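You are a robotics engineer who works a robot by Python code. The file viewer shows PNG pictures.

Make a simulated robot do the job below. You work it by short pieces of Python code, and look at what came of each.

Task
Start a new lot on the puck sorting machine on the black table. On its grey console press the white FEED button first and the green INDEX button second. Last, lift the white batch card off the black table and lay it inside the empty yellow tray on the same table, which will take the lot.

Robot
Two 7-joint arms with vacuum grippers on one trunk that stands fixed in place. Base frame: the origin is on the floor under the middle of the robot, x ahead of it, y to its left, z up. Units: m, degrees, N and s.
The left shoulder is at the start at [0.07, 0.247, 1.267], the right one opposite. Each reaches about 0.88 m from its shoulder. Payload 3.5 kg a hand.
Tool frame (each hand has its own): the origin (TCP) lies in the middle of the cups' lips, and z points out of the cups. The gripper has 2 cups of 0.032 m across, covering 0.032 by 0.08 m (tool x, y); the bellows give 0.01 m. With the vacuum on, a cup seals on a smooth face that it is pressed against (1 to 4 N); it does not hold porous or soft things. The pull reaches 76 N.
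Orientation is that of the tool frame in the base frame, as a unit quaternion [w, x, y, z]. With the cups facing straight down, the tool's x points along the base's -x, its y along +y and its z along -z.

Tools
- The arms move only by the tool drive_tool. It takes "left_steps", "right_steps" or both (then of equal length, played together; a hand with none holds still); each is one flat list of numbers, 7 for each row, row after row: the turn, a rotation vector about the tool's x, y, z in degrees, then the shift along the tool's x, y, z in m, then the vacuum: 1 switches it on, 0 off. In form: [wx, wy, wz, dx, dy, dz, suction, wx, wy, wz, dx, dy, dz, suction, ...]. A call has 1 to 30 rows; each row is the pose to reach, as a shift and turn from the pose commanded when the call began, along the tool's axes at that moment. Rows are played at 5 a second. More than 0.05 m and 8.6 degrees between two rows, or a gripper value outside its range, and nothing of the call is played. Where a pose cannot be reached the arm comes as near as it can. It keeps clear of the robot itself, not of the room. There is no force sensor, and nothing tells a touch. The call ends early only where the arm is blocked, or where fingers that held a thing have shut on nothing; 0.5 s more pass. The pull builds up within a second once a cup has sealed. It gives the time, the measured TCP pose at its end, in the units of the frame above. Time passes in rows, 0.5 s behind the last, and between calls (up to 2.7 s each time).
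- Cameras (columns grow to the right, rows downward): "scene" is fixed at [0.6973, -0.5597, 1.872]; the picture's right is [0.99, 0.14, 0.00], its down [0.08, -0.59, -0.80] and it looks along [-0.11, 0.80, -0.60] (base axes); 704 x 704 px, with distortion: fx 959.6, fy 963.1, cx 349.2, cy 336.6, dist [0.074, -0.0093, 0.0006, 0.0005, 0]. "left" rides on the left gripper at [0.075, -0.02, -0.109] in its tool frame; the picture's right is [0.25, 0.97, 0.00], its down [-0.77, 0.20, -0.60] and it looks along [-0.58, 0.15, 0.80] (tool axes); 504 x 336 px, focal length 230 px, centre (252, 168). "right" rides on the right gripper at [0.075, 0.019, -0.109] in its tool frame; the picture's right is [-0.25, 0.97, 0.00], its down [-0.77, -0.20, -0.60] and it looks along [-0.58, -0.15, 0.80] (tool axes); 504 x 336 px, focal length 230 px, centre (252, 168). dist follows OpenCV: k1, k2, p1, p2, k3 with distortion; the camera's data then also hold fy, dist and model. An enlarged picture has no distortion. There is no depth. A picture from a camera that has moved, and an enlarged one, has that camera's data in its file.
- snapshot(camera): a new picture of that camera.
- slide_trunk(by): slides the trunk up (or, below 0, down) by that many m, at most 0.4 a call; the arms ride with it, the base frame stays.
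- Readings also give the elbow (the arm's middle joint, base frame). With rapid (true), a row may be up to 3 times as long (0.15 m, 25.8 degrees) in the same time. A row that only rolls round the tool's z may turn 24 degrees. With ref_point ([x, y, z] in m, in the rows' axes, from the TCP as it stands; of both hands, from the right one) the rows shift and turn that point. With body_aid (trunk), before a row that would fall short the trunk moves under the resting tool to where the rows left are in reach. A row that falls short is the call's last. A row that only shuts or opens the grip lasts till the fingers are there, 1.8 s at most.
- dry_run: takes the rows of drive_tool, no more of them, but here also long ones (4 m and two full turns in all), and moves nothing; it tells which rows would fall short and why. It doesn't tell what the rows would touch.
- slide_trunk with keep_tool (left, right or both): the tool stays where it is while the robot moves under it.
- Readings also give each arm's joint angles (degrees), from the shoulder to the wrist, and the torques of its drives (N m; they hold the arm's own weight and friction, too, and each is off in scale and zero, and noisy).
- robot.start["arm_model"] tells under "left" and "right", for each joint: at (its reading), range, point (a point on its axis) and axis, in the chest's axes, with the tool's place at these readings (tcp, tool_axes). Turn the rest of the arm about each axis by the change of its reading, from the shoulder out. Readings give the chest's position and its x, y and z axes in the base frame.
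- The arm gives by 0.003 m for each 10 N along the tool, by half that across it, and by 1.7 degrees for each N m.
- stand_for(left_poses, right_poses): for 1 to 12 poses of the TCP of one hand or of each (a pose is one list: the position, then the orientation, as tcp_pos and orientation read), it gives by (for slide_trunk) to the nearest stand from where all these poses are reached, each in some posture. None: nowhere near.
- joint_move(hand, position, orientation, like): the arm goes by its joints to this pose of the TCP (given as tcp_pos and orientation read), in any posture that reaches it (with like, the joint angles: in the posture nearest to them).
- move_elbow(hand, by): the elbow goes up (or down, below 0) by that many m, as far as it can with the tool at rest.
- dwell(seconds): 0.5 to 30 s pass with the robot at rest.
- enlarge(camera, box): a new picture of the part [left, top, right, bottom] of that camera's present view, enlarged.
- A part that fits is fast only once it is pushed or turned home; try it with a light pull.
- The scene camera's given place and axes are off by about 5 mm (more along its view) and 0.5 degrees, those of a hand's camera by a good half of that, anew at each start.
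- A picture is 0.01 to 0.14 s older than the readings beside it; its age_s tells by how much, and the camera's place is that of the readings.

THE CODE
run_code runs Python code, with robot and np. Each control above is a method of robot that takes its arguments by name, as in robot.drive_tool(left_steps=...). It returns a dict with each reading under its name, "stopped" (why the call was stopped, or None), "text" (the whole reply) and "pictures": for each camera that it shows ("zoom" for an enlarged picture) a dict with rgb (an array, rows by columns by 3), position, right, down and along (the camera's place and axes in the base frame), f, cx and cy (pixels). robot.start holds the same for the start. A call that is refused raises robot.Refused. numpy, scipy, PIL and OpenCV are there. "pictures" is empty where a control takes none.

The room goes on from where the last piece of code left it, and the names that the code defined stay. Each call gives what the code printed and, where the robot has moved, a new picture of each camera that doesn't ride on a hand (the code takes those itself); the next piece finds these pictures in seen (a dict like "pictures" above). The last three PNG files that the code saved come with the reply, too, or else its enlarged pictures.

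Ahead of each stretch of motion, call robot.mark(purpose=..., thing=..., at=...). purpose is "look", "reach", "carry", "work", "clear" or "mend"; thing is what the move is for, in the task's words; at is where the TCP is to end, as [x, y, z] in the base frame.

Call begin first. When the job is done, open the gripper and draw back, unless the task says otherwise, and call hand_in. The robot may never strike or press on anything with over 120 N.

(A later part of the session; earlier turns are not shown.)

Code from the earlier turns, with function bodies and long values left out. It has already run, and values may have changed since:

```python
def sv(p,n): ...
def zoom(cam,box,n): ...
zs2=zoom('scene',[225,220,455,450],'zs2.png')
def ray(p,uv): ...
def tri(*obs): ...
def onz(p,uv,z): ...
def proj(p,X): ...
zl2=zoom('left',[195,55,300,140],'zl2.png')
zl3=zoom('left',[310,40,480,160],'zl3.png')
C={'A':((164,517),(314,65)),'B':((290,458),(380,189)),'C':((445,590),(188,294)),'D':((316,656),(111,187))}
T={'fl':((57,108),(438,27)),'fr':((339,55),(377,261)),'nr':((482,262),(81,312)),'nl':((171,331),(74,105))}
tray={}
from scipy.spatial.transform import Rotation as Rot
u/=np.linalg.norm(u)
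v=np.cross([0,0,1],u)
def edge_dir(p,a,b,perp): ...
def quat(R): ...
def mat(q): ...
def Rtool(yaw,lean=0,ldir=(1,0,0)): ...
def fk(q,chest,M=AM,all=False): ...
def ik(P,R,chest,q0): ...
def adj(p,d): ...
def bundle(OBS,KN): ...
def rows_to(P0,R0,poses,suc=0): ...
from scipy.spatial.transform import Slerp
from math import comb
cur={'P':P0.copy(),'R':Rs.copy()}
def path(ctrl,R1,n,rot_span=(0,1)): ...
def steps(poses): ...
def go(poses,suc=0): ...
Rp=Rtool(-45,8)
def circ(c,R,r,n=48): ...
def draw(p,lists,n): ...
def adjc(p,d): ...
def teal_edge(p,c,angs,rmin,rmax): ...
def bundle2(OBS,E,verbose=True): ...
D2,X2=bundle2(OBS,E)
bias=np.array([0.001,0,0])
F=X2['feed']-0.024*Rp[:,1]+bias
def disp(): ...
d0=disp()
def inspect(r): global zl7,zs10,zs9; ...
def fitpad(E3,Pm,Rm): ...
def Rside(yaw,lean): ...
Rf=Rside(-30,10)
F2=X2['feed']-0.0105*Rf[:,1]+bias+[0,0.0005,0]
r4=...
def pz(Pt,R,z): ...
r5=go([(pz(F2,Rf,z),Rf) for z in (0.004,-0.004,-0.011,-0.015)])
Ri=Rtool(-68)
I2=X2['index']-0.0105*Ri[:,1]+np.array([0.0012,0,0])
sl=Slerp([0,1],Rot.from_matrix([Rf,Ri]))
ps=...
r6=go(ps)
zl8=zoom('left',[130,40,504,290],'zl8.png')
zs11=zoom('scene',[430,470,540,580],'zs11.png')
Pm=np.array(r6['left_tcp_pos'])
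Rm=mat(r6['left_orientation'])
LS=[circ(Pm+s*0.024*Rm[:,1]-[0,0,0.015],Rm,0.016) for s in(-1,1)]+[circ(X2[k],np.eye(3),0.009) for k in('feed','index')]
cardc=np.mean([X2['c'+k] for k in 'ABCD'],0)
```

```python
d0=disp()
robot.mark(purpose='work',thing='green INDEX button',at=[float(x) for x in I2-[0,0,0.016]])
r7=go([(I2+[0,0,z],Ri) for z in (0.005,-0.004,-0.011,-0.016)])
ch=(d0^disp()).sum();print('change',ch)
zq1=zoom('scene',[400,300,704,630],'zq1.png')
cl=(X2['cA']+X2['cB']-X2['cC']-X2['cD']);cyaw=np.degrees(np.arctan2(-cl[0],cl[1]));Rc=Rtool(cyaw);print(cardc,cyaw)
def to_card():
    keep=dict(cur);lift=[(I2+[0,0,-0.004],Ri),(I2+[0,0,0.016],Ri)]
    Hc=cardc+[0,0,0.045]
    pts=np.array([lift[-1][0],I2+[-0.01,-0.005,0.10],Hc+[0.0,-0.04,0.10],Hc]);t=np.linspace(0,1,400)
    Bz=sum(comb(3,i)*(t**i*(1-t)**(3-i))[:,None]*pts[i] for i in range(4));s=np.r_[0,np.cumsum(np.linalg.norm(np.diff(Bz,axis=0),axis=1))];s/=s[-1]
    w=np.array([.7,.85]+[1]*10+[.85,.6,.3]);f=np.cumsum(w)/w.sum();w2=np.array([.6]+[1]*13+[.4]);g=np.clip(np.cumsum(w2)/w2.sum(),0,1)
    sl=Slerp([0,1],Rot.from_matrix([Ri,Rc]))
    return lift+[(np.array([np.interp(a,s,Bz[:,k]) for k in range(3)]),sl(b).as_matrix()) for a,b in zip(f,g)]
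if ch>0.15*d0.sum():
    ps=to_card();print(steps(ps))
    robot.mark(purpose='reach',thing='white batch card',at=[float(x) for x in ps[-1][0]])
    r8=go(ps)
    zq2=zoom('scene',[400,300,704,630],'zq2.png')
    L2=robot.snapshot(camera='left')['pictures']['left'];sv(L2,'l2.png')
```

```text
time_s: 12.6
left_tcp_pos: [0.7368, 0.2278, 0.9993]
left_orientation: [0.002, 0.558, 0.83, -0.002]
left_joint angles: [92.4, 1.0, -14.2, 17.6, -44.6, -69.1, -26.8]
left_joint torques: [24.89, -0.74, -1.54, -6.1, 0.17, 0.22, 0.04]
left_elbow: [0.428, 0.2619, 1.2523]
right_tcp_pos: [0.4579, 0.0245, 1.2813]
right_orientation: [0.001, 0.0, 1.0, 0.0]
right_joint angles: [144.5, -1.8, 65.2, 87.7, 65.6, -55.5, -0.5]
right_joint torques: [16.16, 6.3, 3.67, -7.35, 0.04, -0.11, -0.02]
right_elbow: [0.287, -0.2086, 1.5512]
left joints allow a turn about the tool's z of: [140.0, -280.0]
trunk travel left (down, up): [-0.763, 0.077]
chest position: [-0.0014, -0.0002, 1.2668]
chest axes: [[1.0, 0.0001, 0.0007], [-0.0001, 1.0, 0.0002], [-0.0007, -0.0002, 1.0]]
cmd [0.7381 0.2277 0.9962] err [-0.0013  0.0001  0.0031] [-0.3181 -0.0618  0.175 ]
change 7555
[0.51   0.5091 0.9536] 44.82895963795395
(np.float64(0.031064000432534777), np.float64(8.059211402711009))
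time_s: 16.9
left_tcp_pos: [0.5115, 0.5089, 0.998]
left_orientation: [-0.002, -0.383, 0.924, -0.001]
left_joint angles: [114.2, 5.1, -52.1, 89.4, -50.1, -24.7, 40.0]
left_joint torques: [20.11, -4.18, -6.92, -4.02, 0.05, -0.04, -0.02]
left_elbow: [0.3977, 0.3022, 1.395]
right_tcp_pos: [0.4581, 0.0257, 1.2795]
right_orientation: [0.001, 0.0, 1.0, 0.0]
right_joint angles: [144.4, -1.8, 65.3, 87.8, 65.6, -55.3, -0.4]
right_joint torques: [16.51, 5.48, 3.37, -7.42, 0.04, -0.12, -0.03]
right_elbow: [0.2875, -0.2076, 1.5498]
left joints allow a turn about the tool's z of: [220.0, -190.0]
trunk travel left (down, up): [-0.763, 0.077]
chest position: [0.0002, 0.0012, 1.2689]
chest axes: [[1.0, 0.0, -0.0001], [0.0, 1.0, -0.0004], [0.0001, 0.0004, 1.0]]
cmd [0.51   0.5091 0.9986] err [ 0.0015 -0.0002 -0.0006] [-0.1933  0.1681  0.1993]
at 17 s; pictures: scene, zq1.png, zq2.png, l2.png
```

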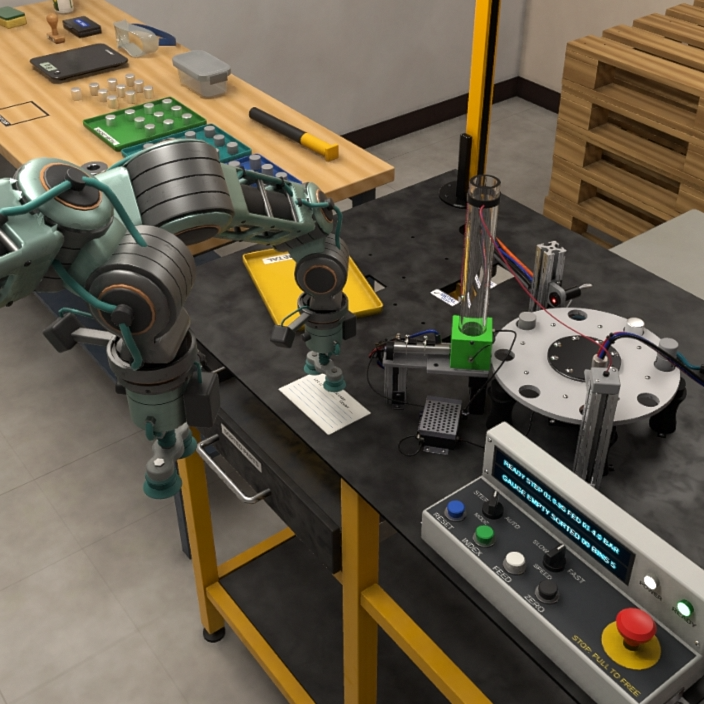

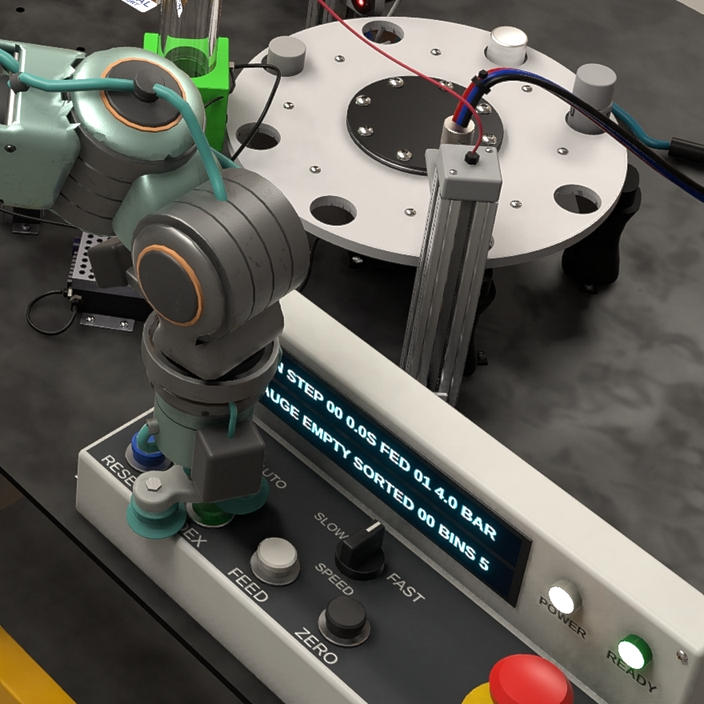

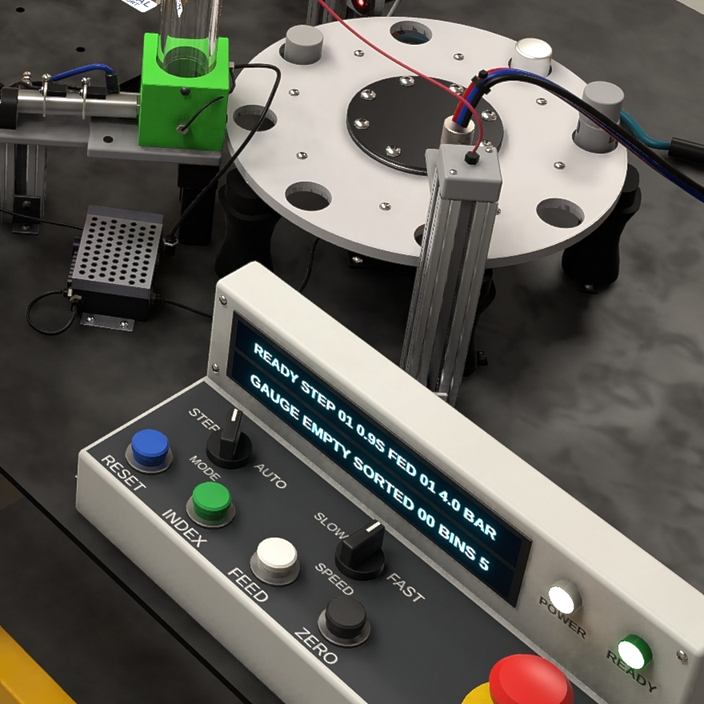

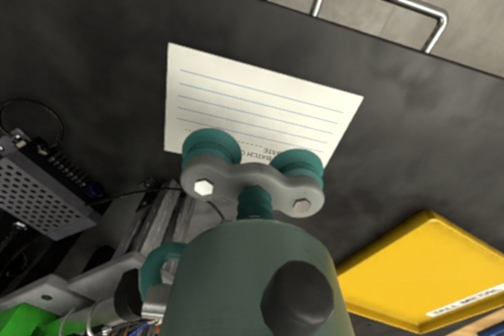

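```python
L2a=adjc(L2,D2['l']);S2=adjc(zs2,D2['s'])
for k,uv in (('A',(363.5,96.5)),('D',(168,42.5)),('C',(164.5,150))):
    print(k,proj(L2a,X2['c'+k]),*tri((L2a,uv),(S2,C[k][0]),(adjc(zl2,D2['l']),C[k][1])))
for k,(a,b) in T.items():
    tray[k],e=tri((S2,a),(adjc(zl3,D2['l']),b));print(k,tray[k],e)
print(tri((S2,T['nl'][0]),(L2a,(431,211))))
trayc=np.mean(list(tray.values()),0);print(trayc)
zs12=zoom('scene',[265,290,425,450],'zs12.png')
```

```text
A [362.1788  96.8646] [0.4385 0.5271 0.9539] [0.0005 0.0003 0.0002]
D [162.8241  40.3749] [0.5275 0.4384 0.9526] [0.0015 0.0002 0.0014]
C [160.4093 149.9932] [0.581  0.4923 0.9524] [0.0016 0.0003 0.0014]
fl [0.3081 0.8669 0.9695] [0.0011 0.0011]
fr [0.4628 0.9545 0.9668] [0.0007 0.0007]
nr [0.5708 0.7443 0.9673] [0.001 0.001]
nl [0.4148 0.6607 0.9665] [0.0022 0.0022]
(array([0.4032, 0.708 , 0.9302]), array([0.0033, 0.0033]))
[0.4391 0.8066 0.9675]
at 17 s; pictures: zs12.png
```

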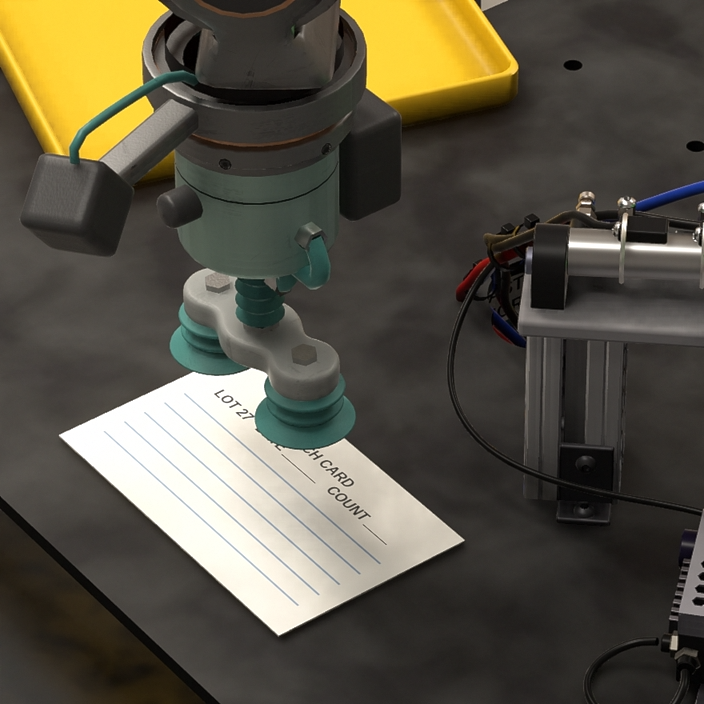

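```python
print(proj(L2a,tray['nl']),onz(L2a,(431,211),0.967))
G=np.array([cardc[0]-0.001,cardc[1]+0.0005,0.9475])
robot.mark(purpose='reach',thing='white batch card',at=[float(x) for x in G])
r9=go([(G+[0,0,z],Rc) for z in (0.04,0.024,0.011,0.004,0.0,0.0)],suc=[0,0,0,1,1,1])
zg=zoom('left',[130,20,430,220],'zg.png')
robot.mark(purpose='carry',thing='white batch card',at=[float(x) for x in G+[-0.003,0.003,0.055]])
r10=go([(G+d,Rc) for d in ([0,0,0.005],[0,0,0.016],[-0.001,0,0.035],[-0.003,0.003,0.055])],suc=1)
L3=robot.snapshot(camera='left')['pictures']['left'];sv(L3,'l3.png')
zs13=zoom('scene',[225,235,435,445],'zs13.png')
```

```text
[434.7553 218.0578] [0.4169 0.6484 0.967 ]
time_s: 18.3
left_tcp_pos: [0.5098, 0.5113, 0.9519]
left_orientation: [0.001, -0.382, 0.924, 0.0]
left_joint angles: [109.2, 6.7, -49.2, 87.5, -47.5, -20.7, 39.7]
left_joint torques: [11.19, -2.32, -1.74, 0.36, -0.51, -0.45, 0.03]
left_elbow: [0.4071, 0.3115, 1.3639]
right_tcp_pos: [0.4572, 0.0243, 1.281]
right_orientation: [0.001, 0.0, 1.0, 0.0]
right_joint angles: [144.4, -1.8, 65.3, 87.8, 65.6, -55.3, -0.4]
right_joint torques: [15.84, 6.23, 3.55, -6.84, 0.03, -0.08, 0.0]
right_elbow: [0.2875, -0.2076, 1.5498]
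left joints allow a turn about the tool's z of: [230.0, -190.0]
trunk travel left (down, up): [-0.763, 0.077]
chest position: [-0.0007, -0.0001, 1.2698]
chest axes: [[1.0, 0.0001, 0.0005], [-0.0001, 1.0, 0.0005], [-0.0005, -0.0005, 1.0]]
cmd [0.509  0.5096 0.9475] err [0.0008 0.0017 0.0044] [ 0.0437 -0.106   0.0934]
time_s: 19.6
left_tcp_pos: [0.5047, 0.5124, 1.0046]
left_orientation: [0.001, -0.382, 0.924, -0.001]
left_joint angles: [114.9, 4.9, -53.1, 90.6, -50.6, -24.4, 39.0]
left_joint torques: [15.09, -2.34, -4.25, -2.38, -0.04, -0.18, 0.03]
left_elbow: [0.3978, 0.3007, 1.3969]
right_tcp_pos: [0.4577, 0.0255, 1.2821]
right_orientation: [0.001, 0.0, 1.0, 0.0]
right_joint angles: [144.4, -1.8, 65.3, 87.8, 65.6, -55.4, -0.4]
right_joint torques: [16.28, 6.21, 3.69, -7.4, 0.02, -0.09, 0.0]
right_elbow: [0.2875, -0.2076, 1.5498]
left joints allow a turn about the tool's z of: [220.0, -180.0]
trunk travel left (down, up): [-0.763, 0.077]
chest position: [0.0012, -0.0003, 1.2676]
chest axes: [[1.0, 0.0, 0.0], [0.0, 1.0, -0.0001], [0.0, 0.0001, 1.0]]
cmd [0.506  0.5126 1.0025] err [-0.0013 -0.0002  0.0021] [-0.0622 -0.1497  0.0934]
at 20 s; pictures: scene, zg.png, l3.png, zs13.png
```

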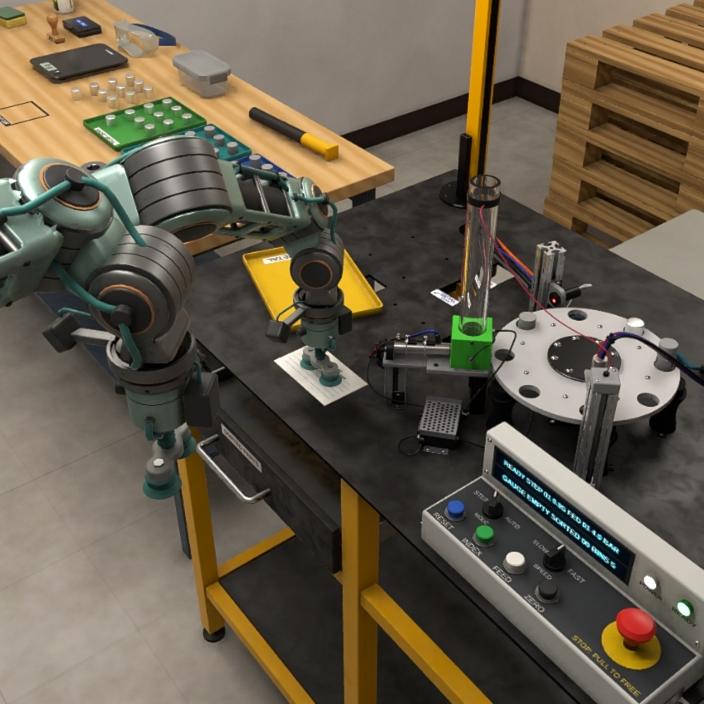

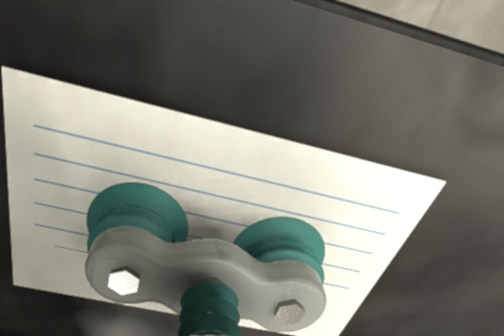

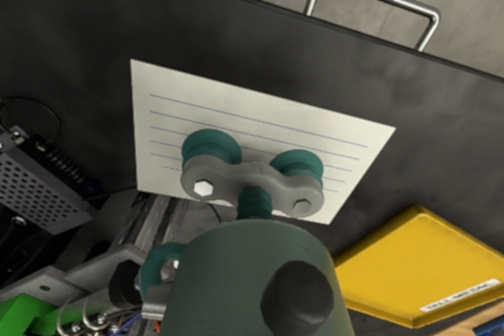

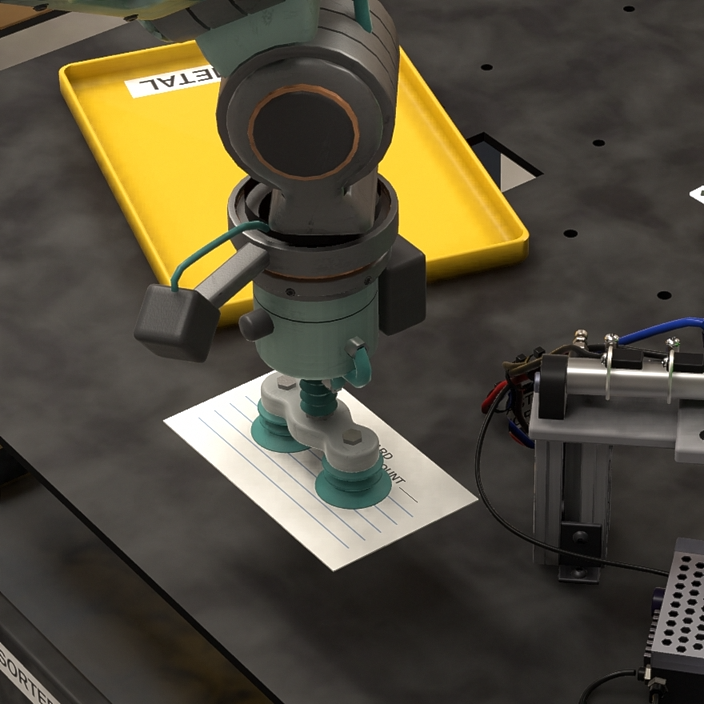

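```python
tl=(tray['fl']+tray['fr']-tray['nl']-tray['nr']);tl[2]=0;tl/=np.linalg.norm(tl);tyaw=np.degrees(np.arctan2(-tl[0],tl[1]));Rt=Rtool(tyaw)
TP=trayc-0.015*tl;TP[2]=0.955;print(TP,tyaw)
ps=path([[0.42,0.575,1.06],TP+[0,-0.01,0.10],TP+[0,0,0.010]],Rt,13,(0.15,0.85))+[(TP+[0,0,0.004],Rt),(TP,Rt)]
dr=robot.dry_run(left_steps=rows_to(cur['P'],cur['R'],ps,1))['text'];print(steps(ps),dr)
for P,R in ps[:6]:
    c=P-0.063*R[:,1]-0.038*R[:,0];print(round((c-cardc)@u,3),round((c-cardc)@v,3),round(c[2],3))
if 'every row is in reach' in dr:
    robot.mark(purpose='carry',thing='white batch card',at=[float(x) for x in TP])
    r11=go(ps,1)
    L4=robot.snapshot(camera='left')['pictures']['left'];sv(L4,'l4.png')
    zs14=zoom('scene',[230,190,400,360],'zs14.png')
```

```text
[0.446  0.7933 0.955 ] 27.265938811354157
(np.float64(0.032926248850751884), np.float64(2.459806838459359)) every row is in reach
0.052 0.037 1.006
0.036 0.036 1.013
0.01 0.041 1.024
-0.018 0.049 1.033
-0.045 0.062 1.038
-0.07 0.078 1.04
time_s: 22.9
left_tcp_pos: [0.4448, 0.7931, 0.9552]
left_orientation: [0.0, -0.237, 0.971, 0.0]
left_joint angles: [92.9, 56.2, -18.9, 23.9, -38.1, -62.6, 5.4]
left_joint torques: [10.01, -2.18, -1.54, -3.2, 0.0, -0.08, -0.02]
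left_elbow: [0.2609, 0.5474, 1.2482]
right_tcp_pos: [0.4577, 0.0251, 1.2821]
right_orientation: [0.001, 0.0, 1.0, 0.0]
right_joint angles: [144.5, -1.9, 65.2, 87.6, 65.7, -55.5, -0.6]
right_joint torques: [16.2, 5.94, 3.55, -7.21, 0.01, -0.13, -0.01]
right_elbow: [0.2867, -0.2063, 1.5486]
left joints allow a turn about the tool's z of: [180.0, -240.0]
trunk travel left (down, up): [-0.763, 0.077]
chest position: [-0.0002, -0.0001, 1.2676]
chest axes: [[1.0, 0.0002, 0.0], [-0.0002, 1.0, 0.0002], [0.0, -0.0002, 1.0]]
cmd [0.446  0.7933 0.955 ] err [-0.0012 -0.0002  0.0002] [0.    0.    0.167]
at 23 s; pictures: scene, l4.png, zs14.png
```

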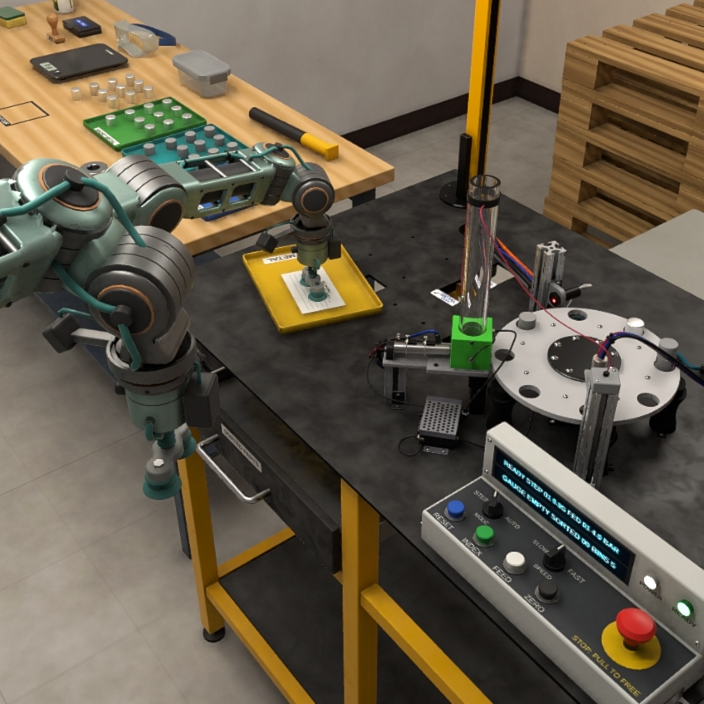

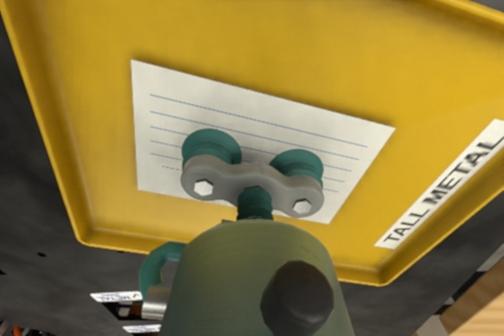

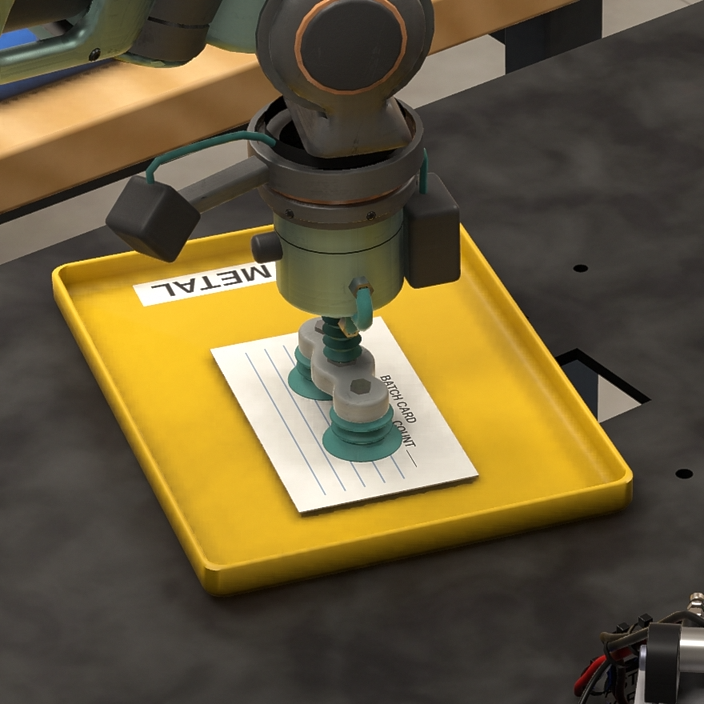

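```python
T2=TP-[0,0,0.0018];END=TP+[-0.06,-0.10,0.20]
robot.mark(purpose='clear',thing='white batch card',at=[float(x) for x in END])
keep=cur['P'].copy();cur['P']=T2.copy();up=path([T2+[0,0,0.10],END],Rt,9);cur['P']=keep
ps=[(T2,Rt)]*4+up;print(steps(ps))
r12=go(ps,[1]+[0]*(len(ps)-1))
ze1=zoom('scene',[225,220,455,450],'ze1.png')
ze2=zoom('scene',[410,410,704,704],'ze2.png')
ze3=zoom('scene',[440,230,704,494],'ze3.png')
```

```text
(np.float64(0.03874067942843366), np.float64(0.0))
time_s: 26.2
left_tcp_pos: [0.3861, 0.6954, 1.153]
left_orientation: [0.001, -0.237, 0.971, 0.0]
left_joint angles: [127.8, 25.7, -77.8, 75.0, -69.5, -40.1, 13.0]
left_joint torques: [15.11, -10.01, -6.26, -5.13, -0.08, -0.15, 0.06]
left_elbow: [0.3181, 0.4291, 1.453]
right_tcp_pos: [0.4578, 0.026, 1.2821]
right_orientation: [0.001, 0.0, 1.0, 0.0]
right_joint angles: [144.5, -1.8, 65.3, 87.7, 65.6, -55.4, -0.5]
right_joint torques: [16.11, 6.21, 3.5, -7.04, 0.03, -0.07, -0.01]
right_elbow: [0.2879, -0.2066, 1.5486]
left joints allow a turn about the tool's z of: [190.0, -240.0]
trunk travel left (down, up): [-0.763, 0.077]
chest position: [-0.0007, 0.0002, 1.2683]
chest axes: [[1.0, 0.0001, -0.0001], [-0.0001, 1.0, -0.0005], [0.0001, 0.0005, 1.0]]
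cmd [0.386  0.6933 1.155 ] err [ 0.0001  0.0021 -0.002 ] [ 0.027  -0.1114  0.167 ]
at 26 s; pictures: scene, ze1.png, ze2.png, ze3.png
```

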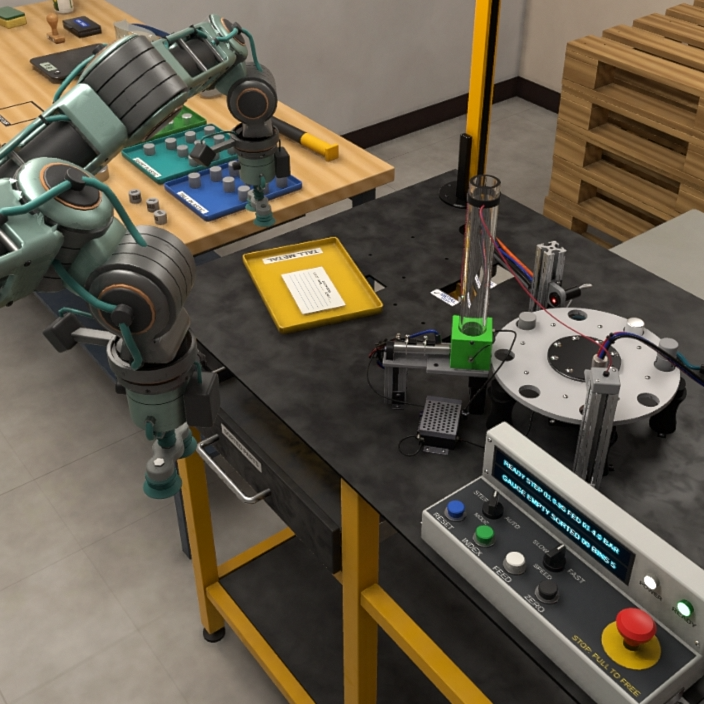

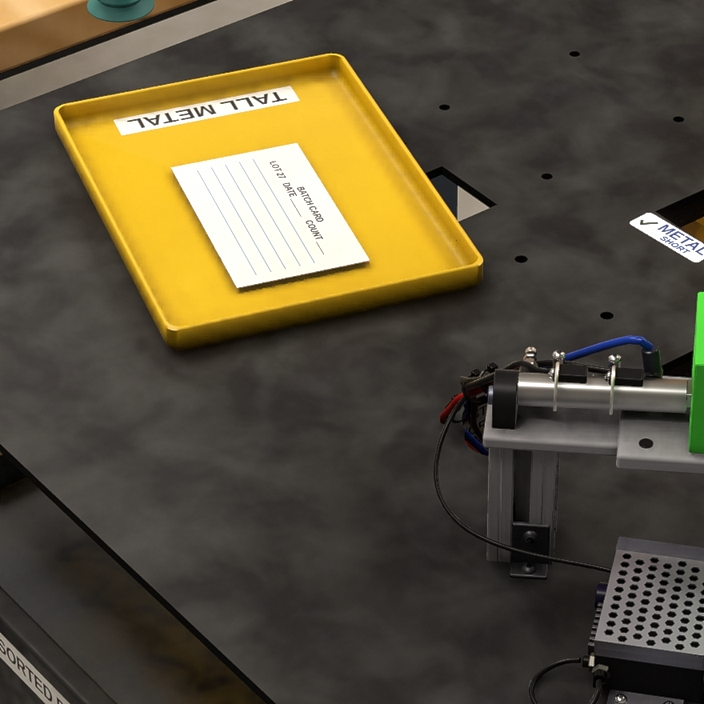

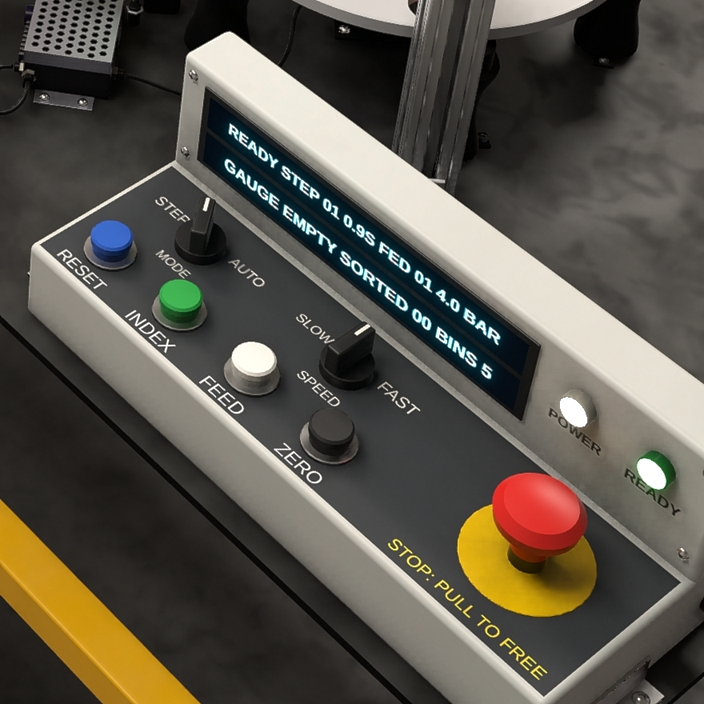

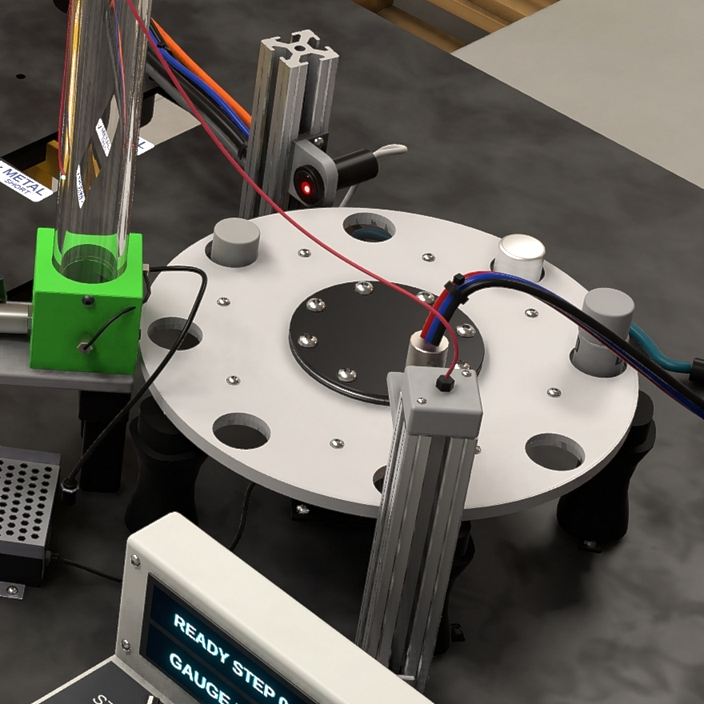

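Request:
hand_in()

```text
Handed in.
```

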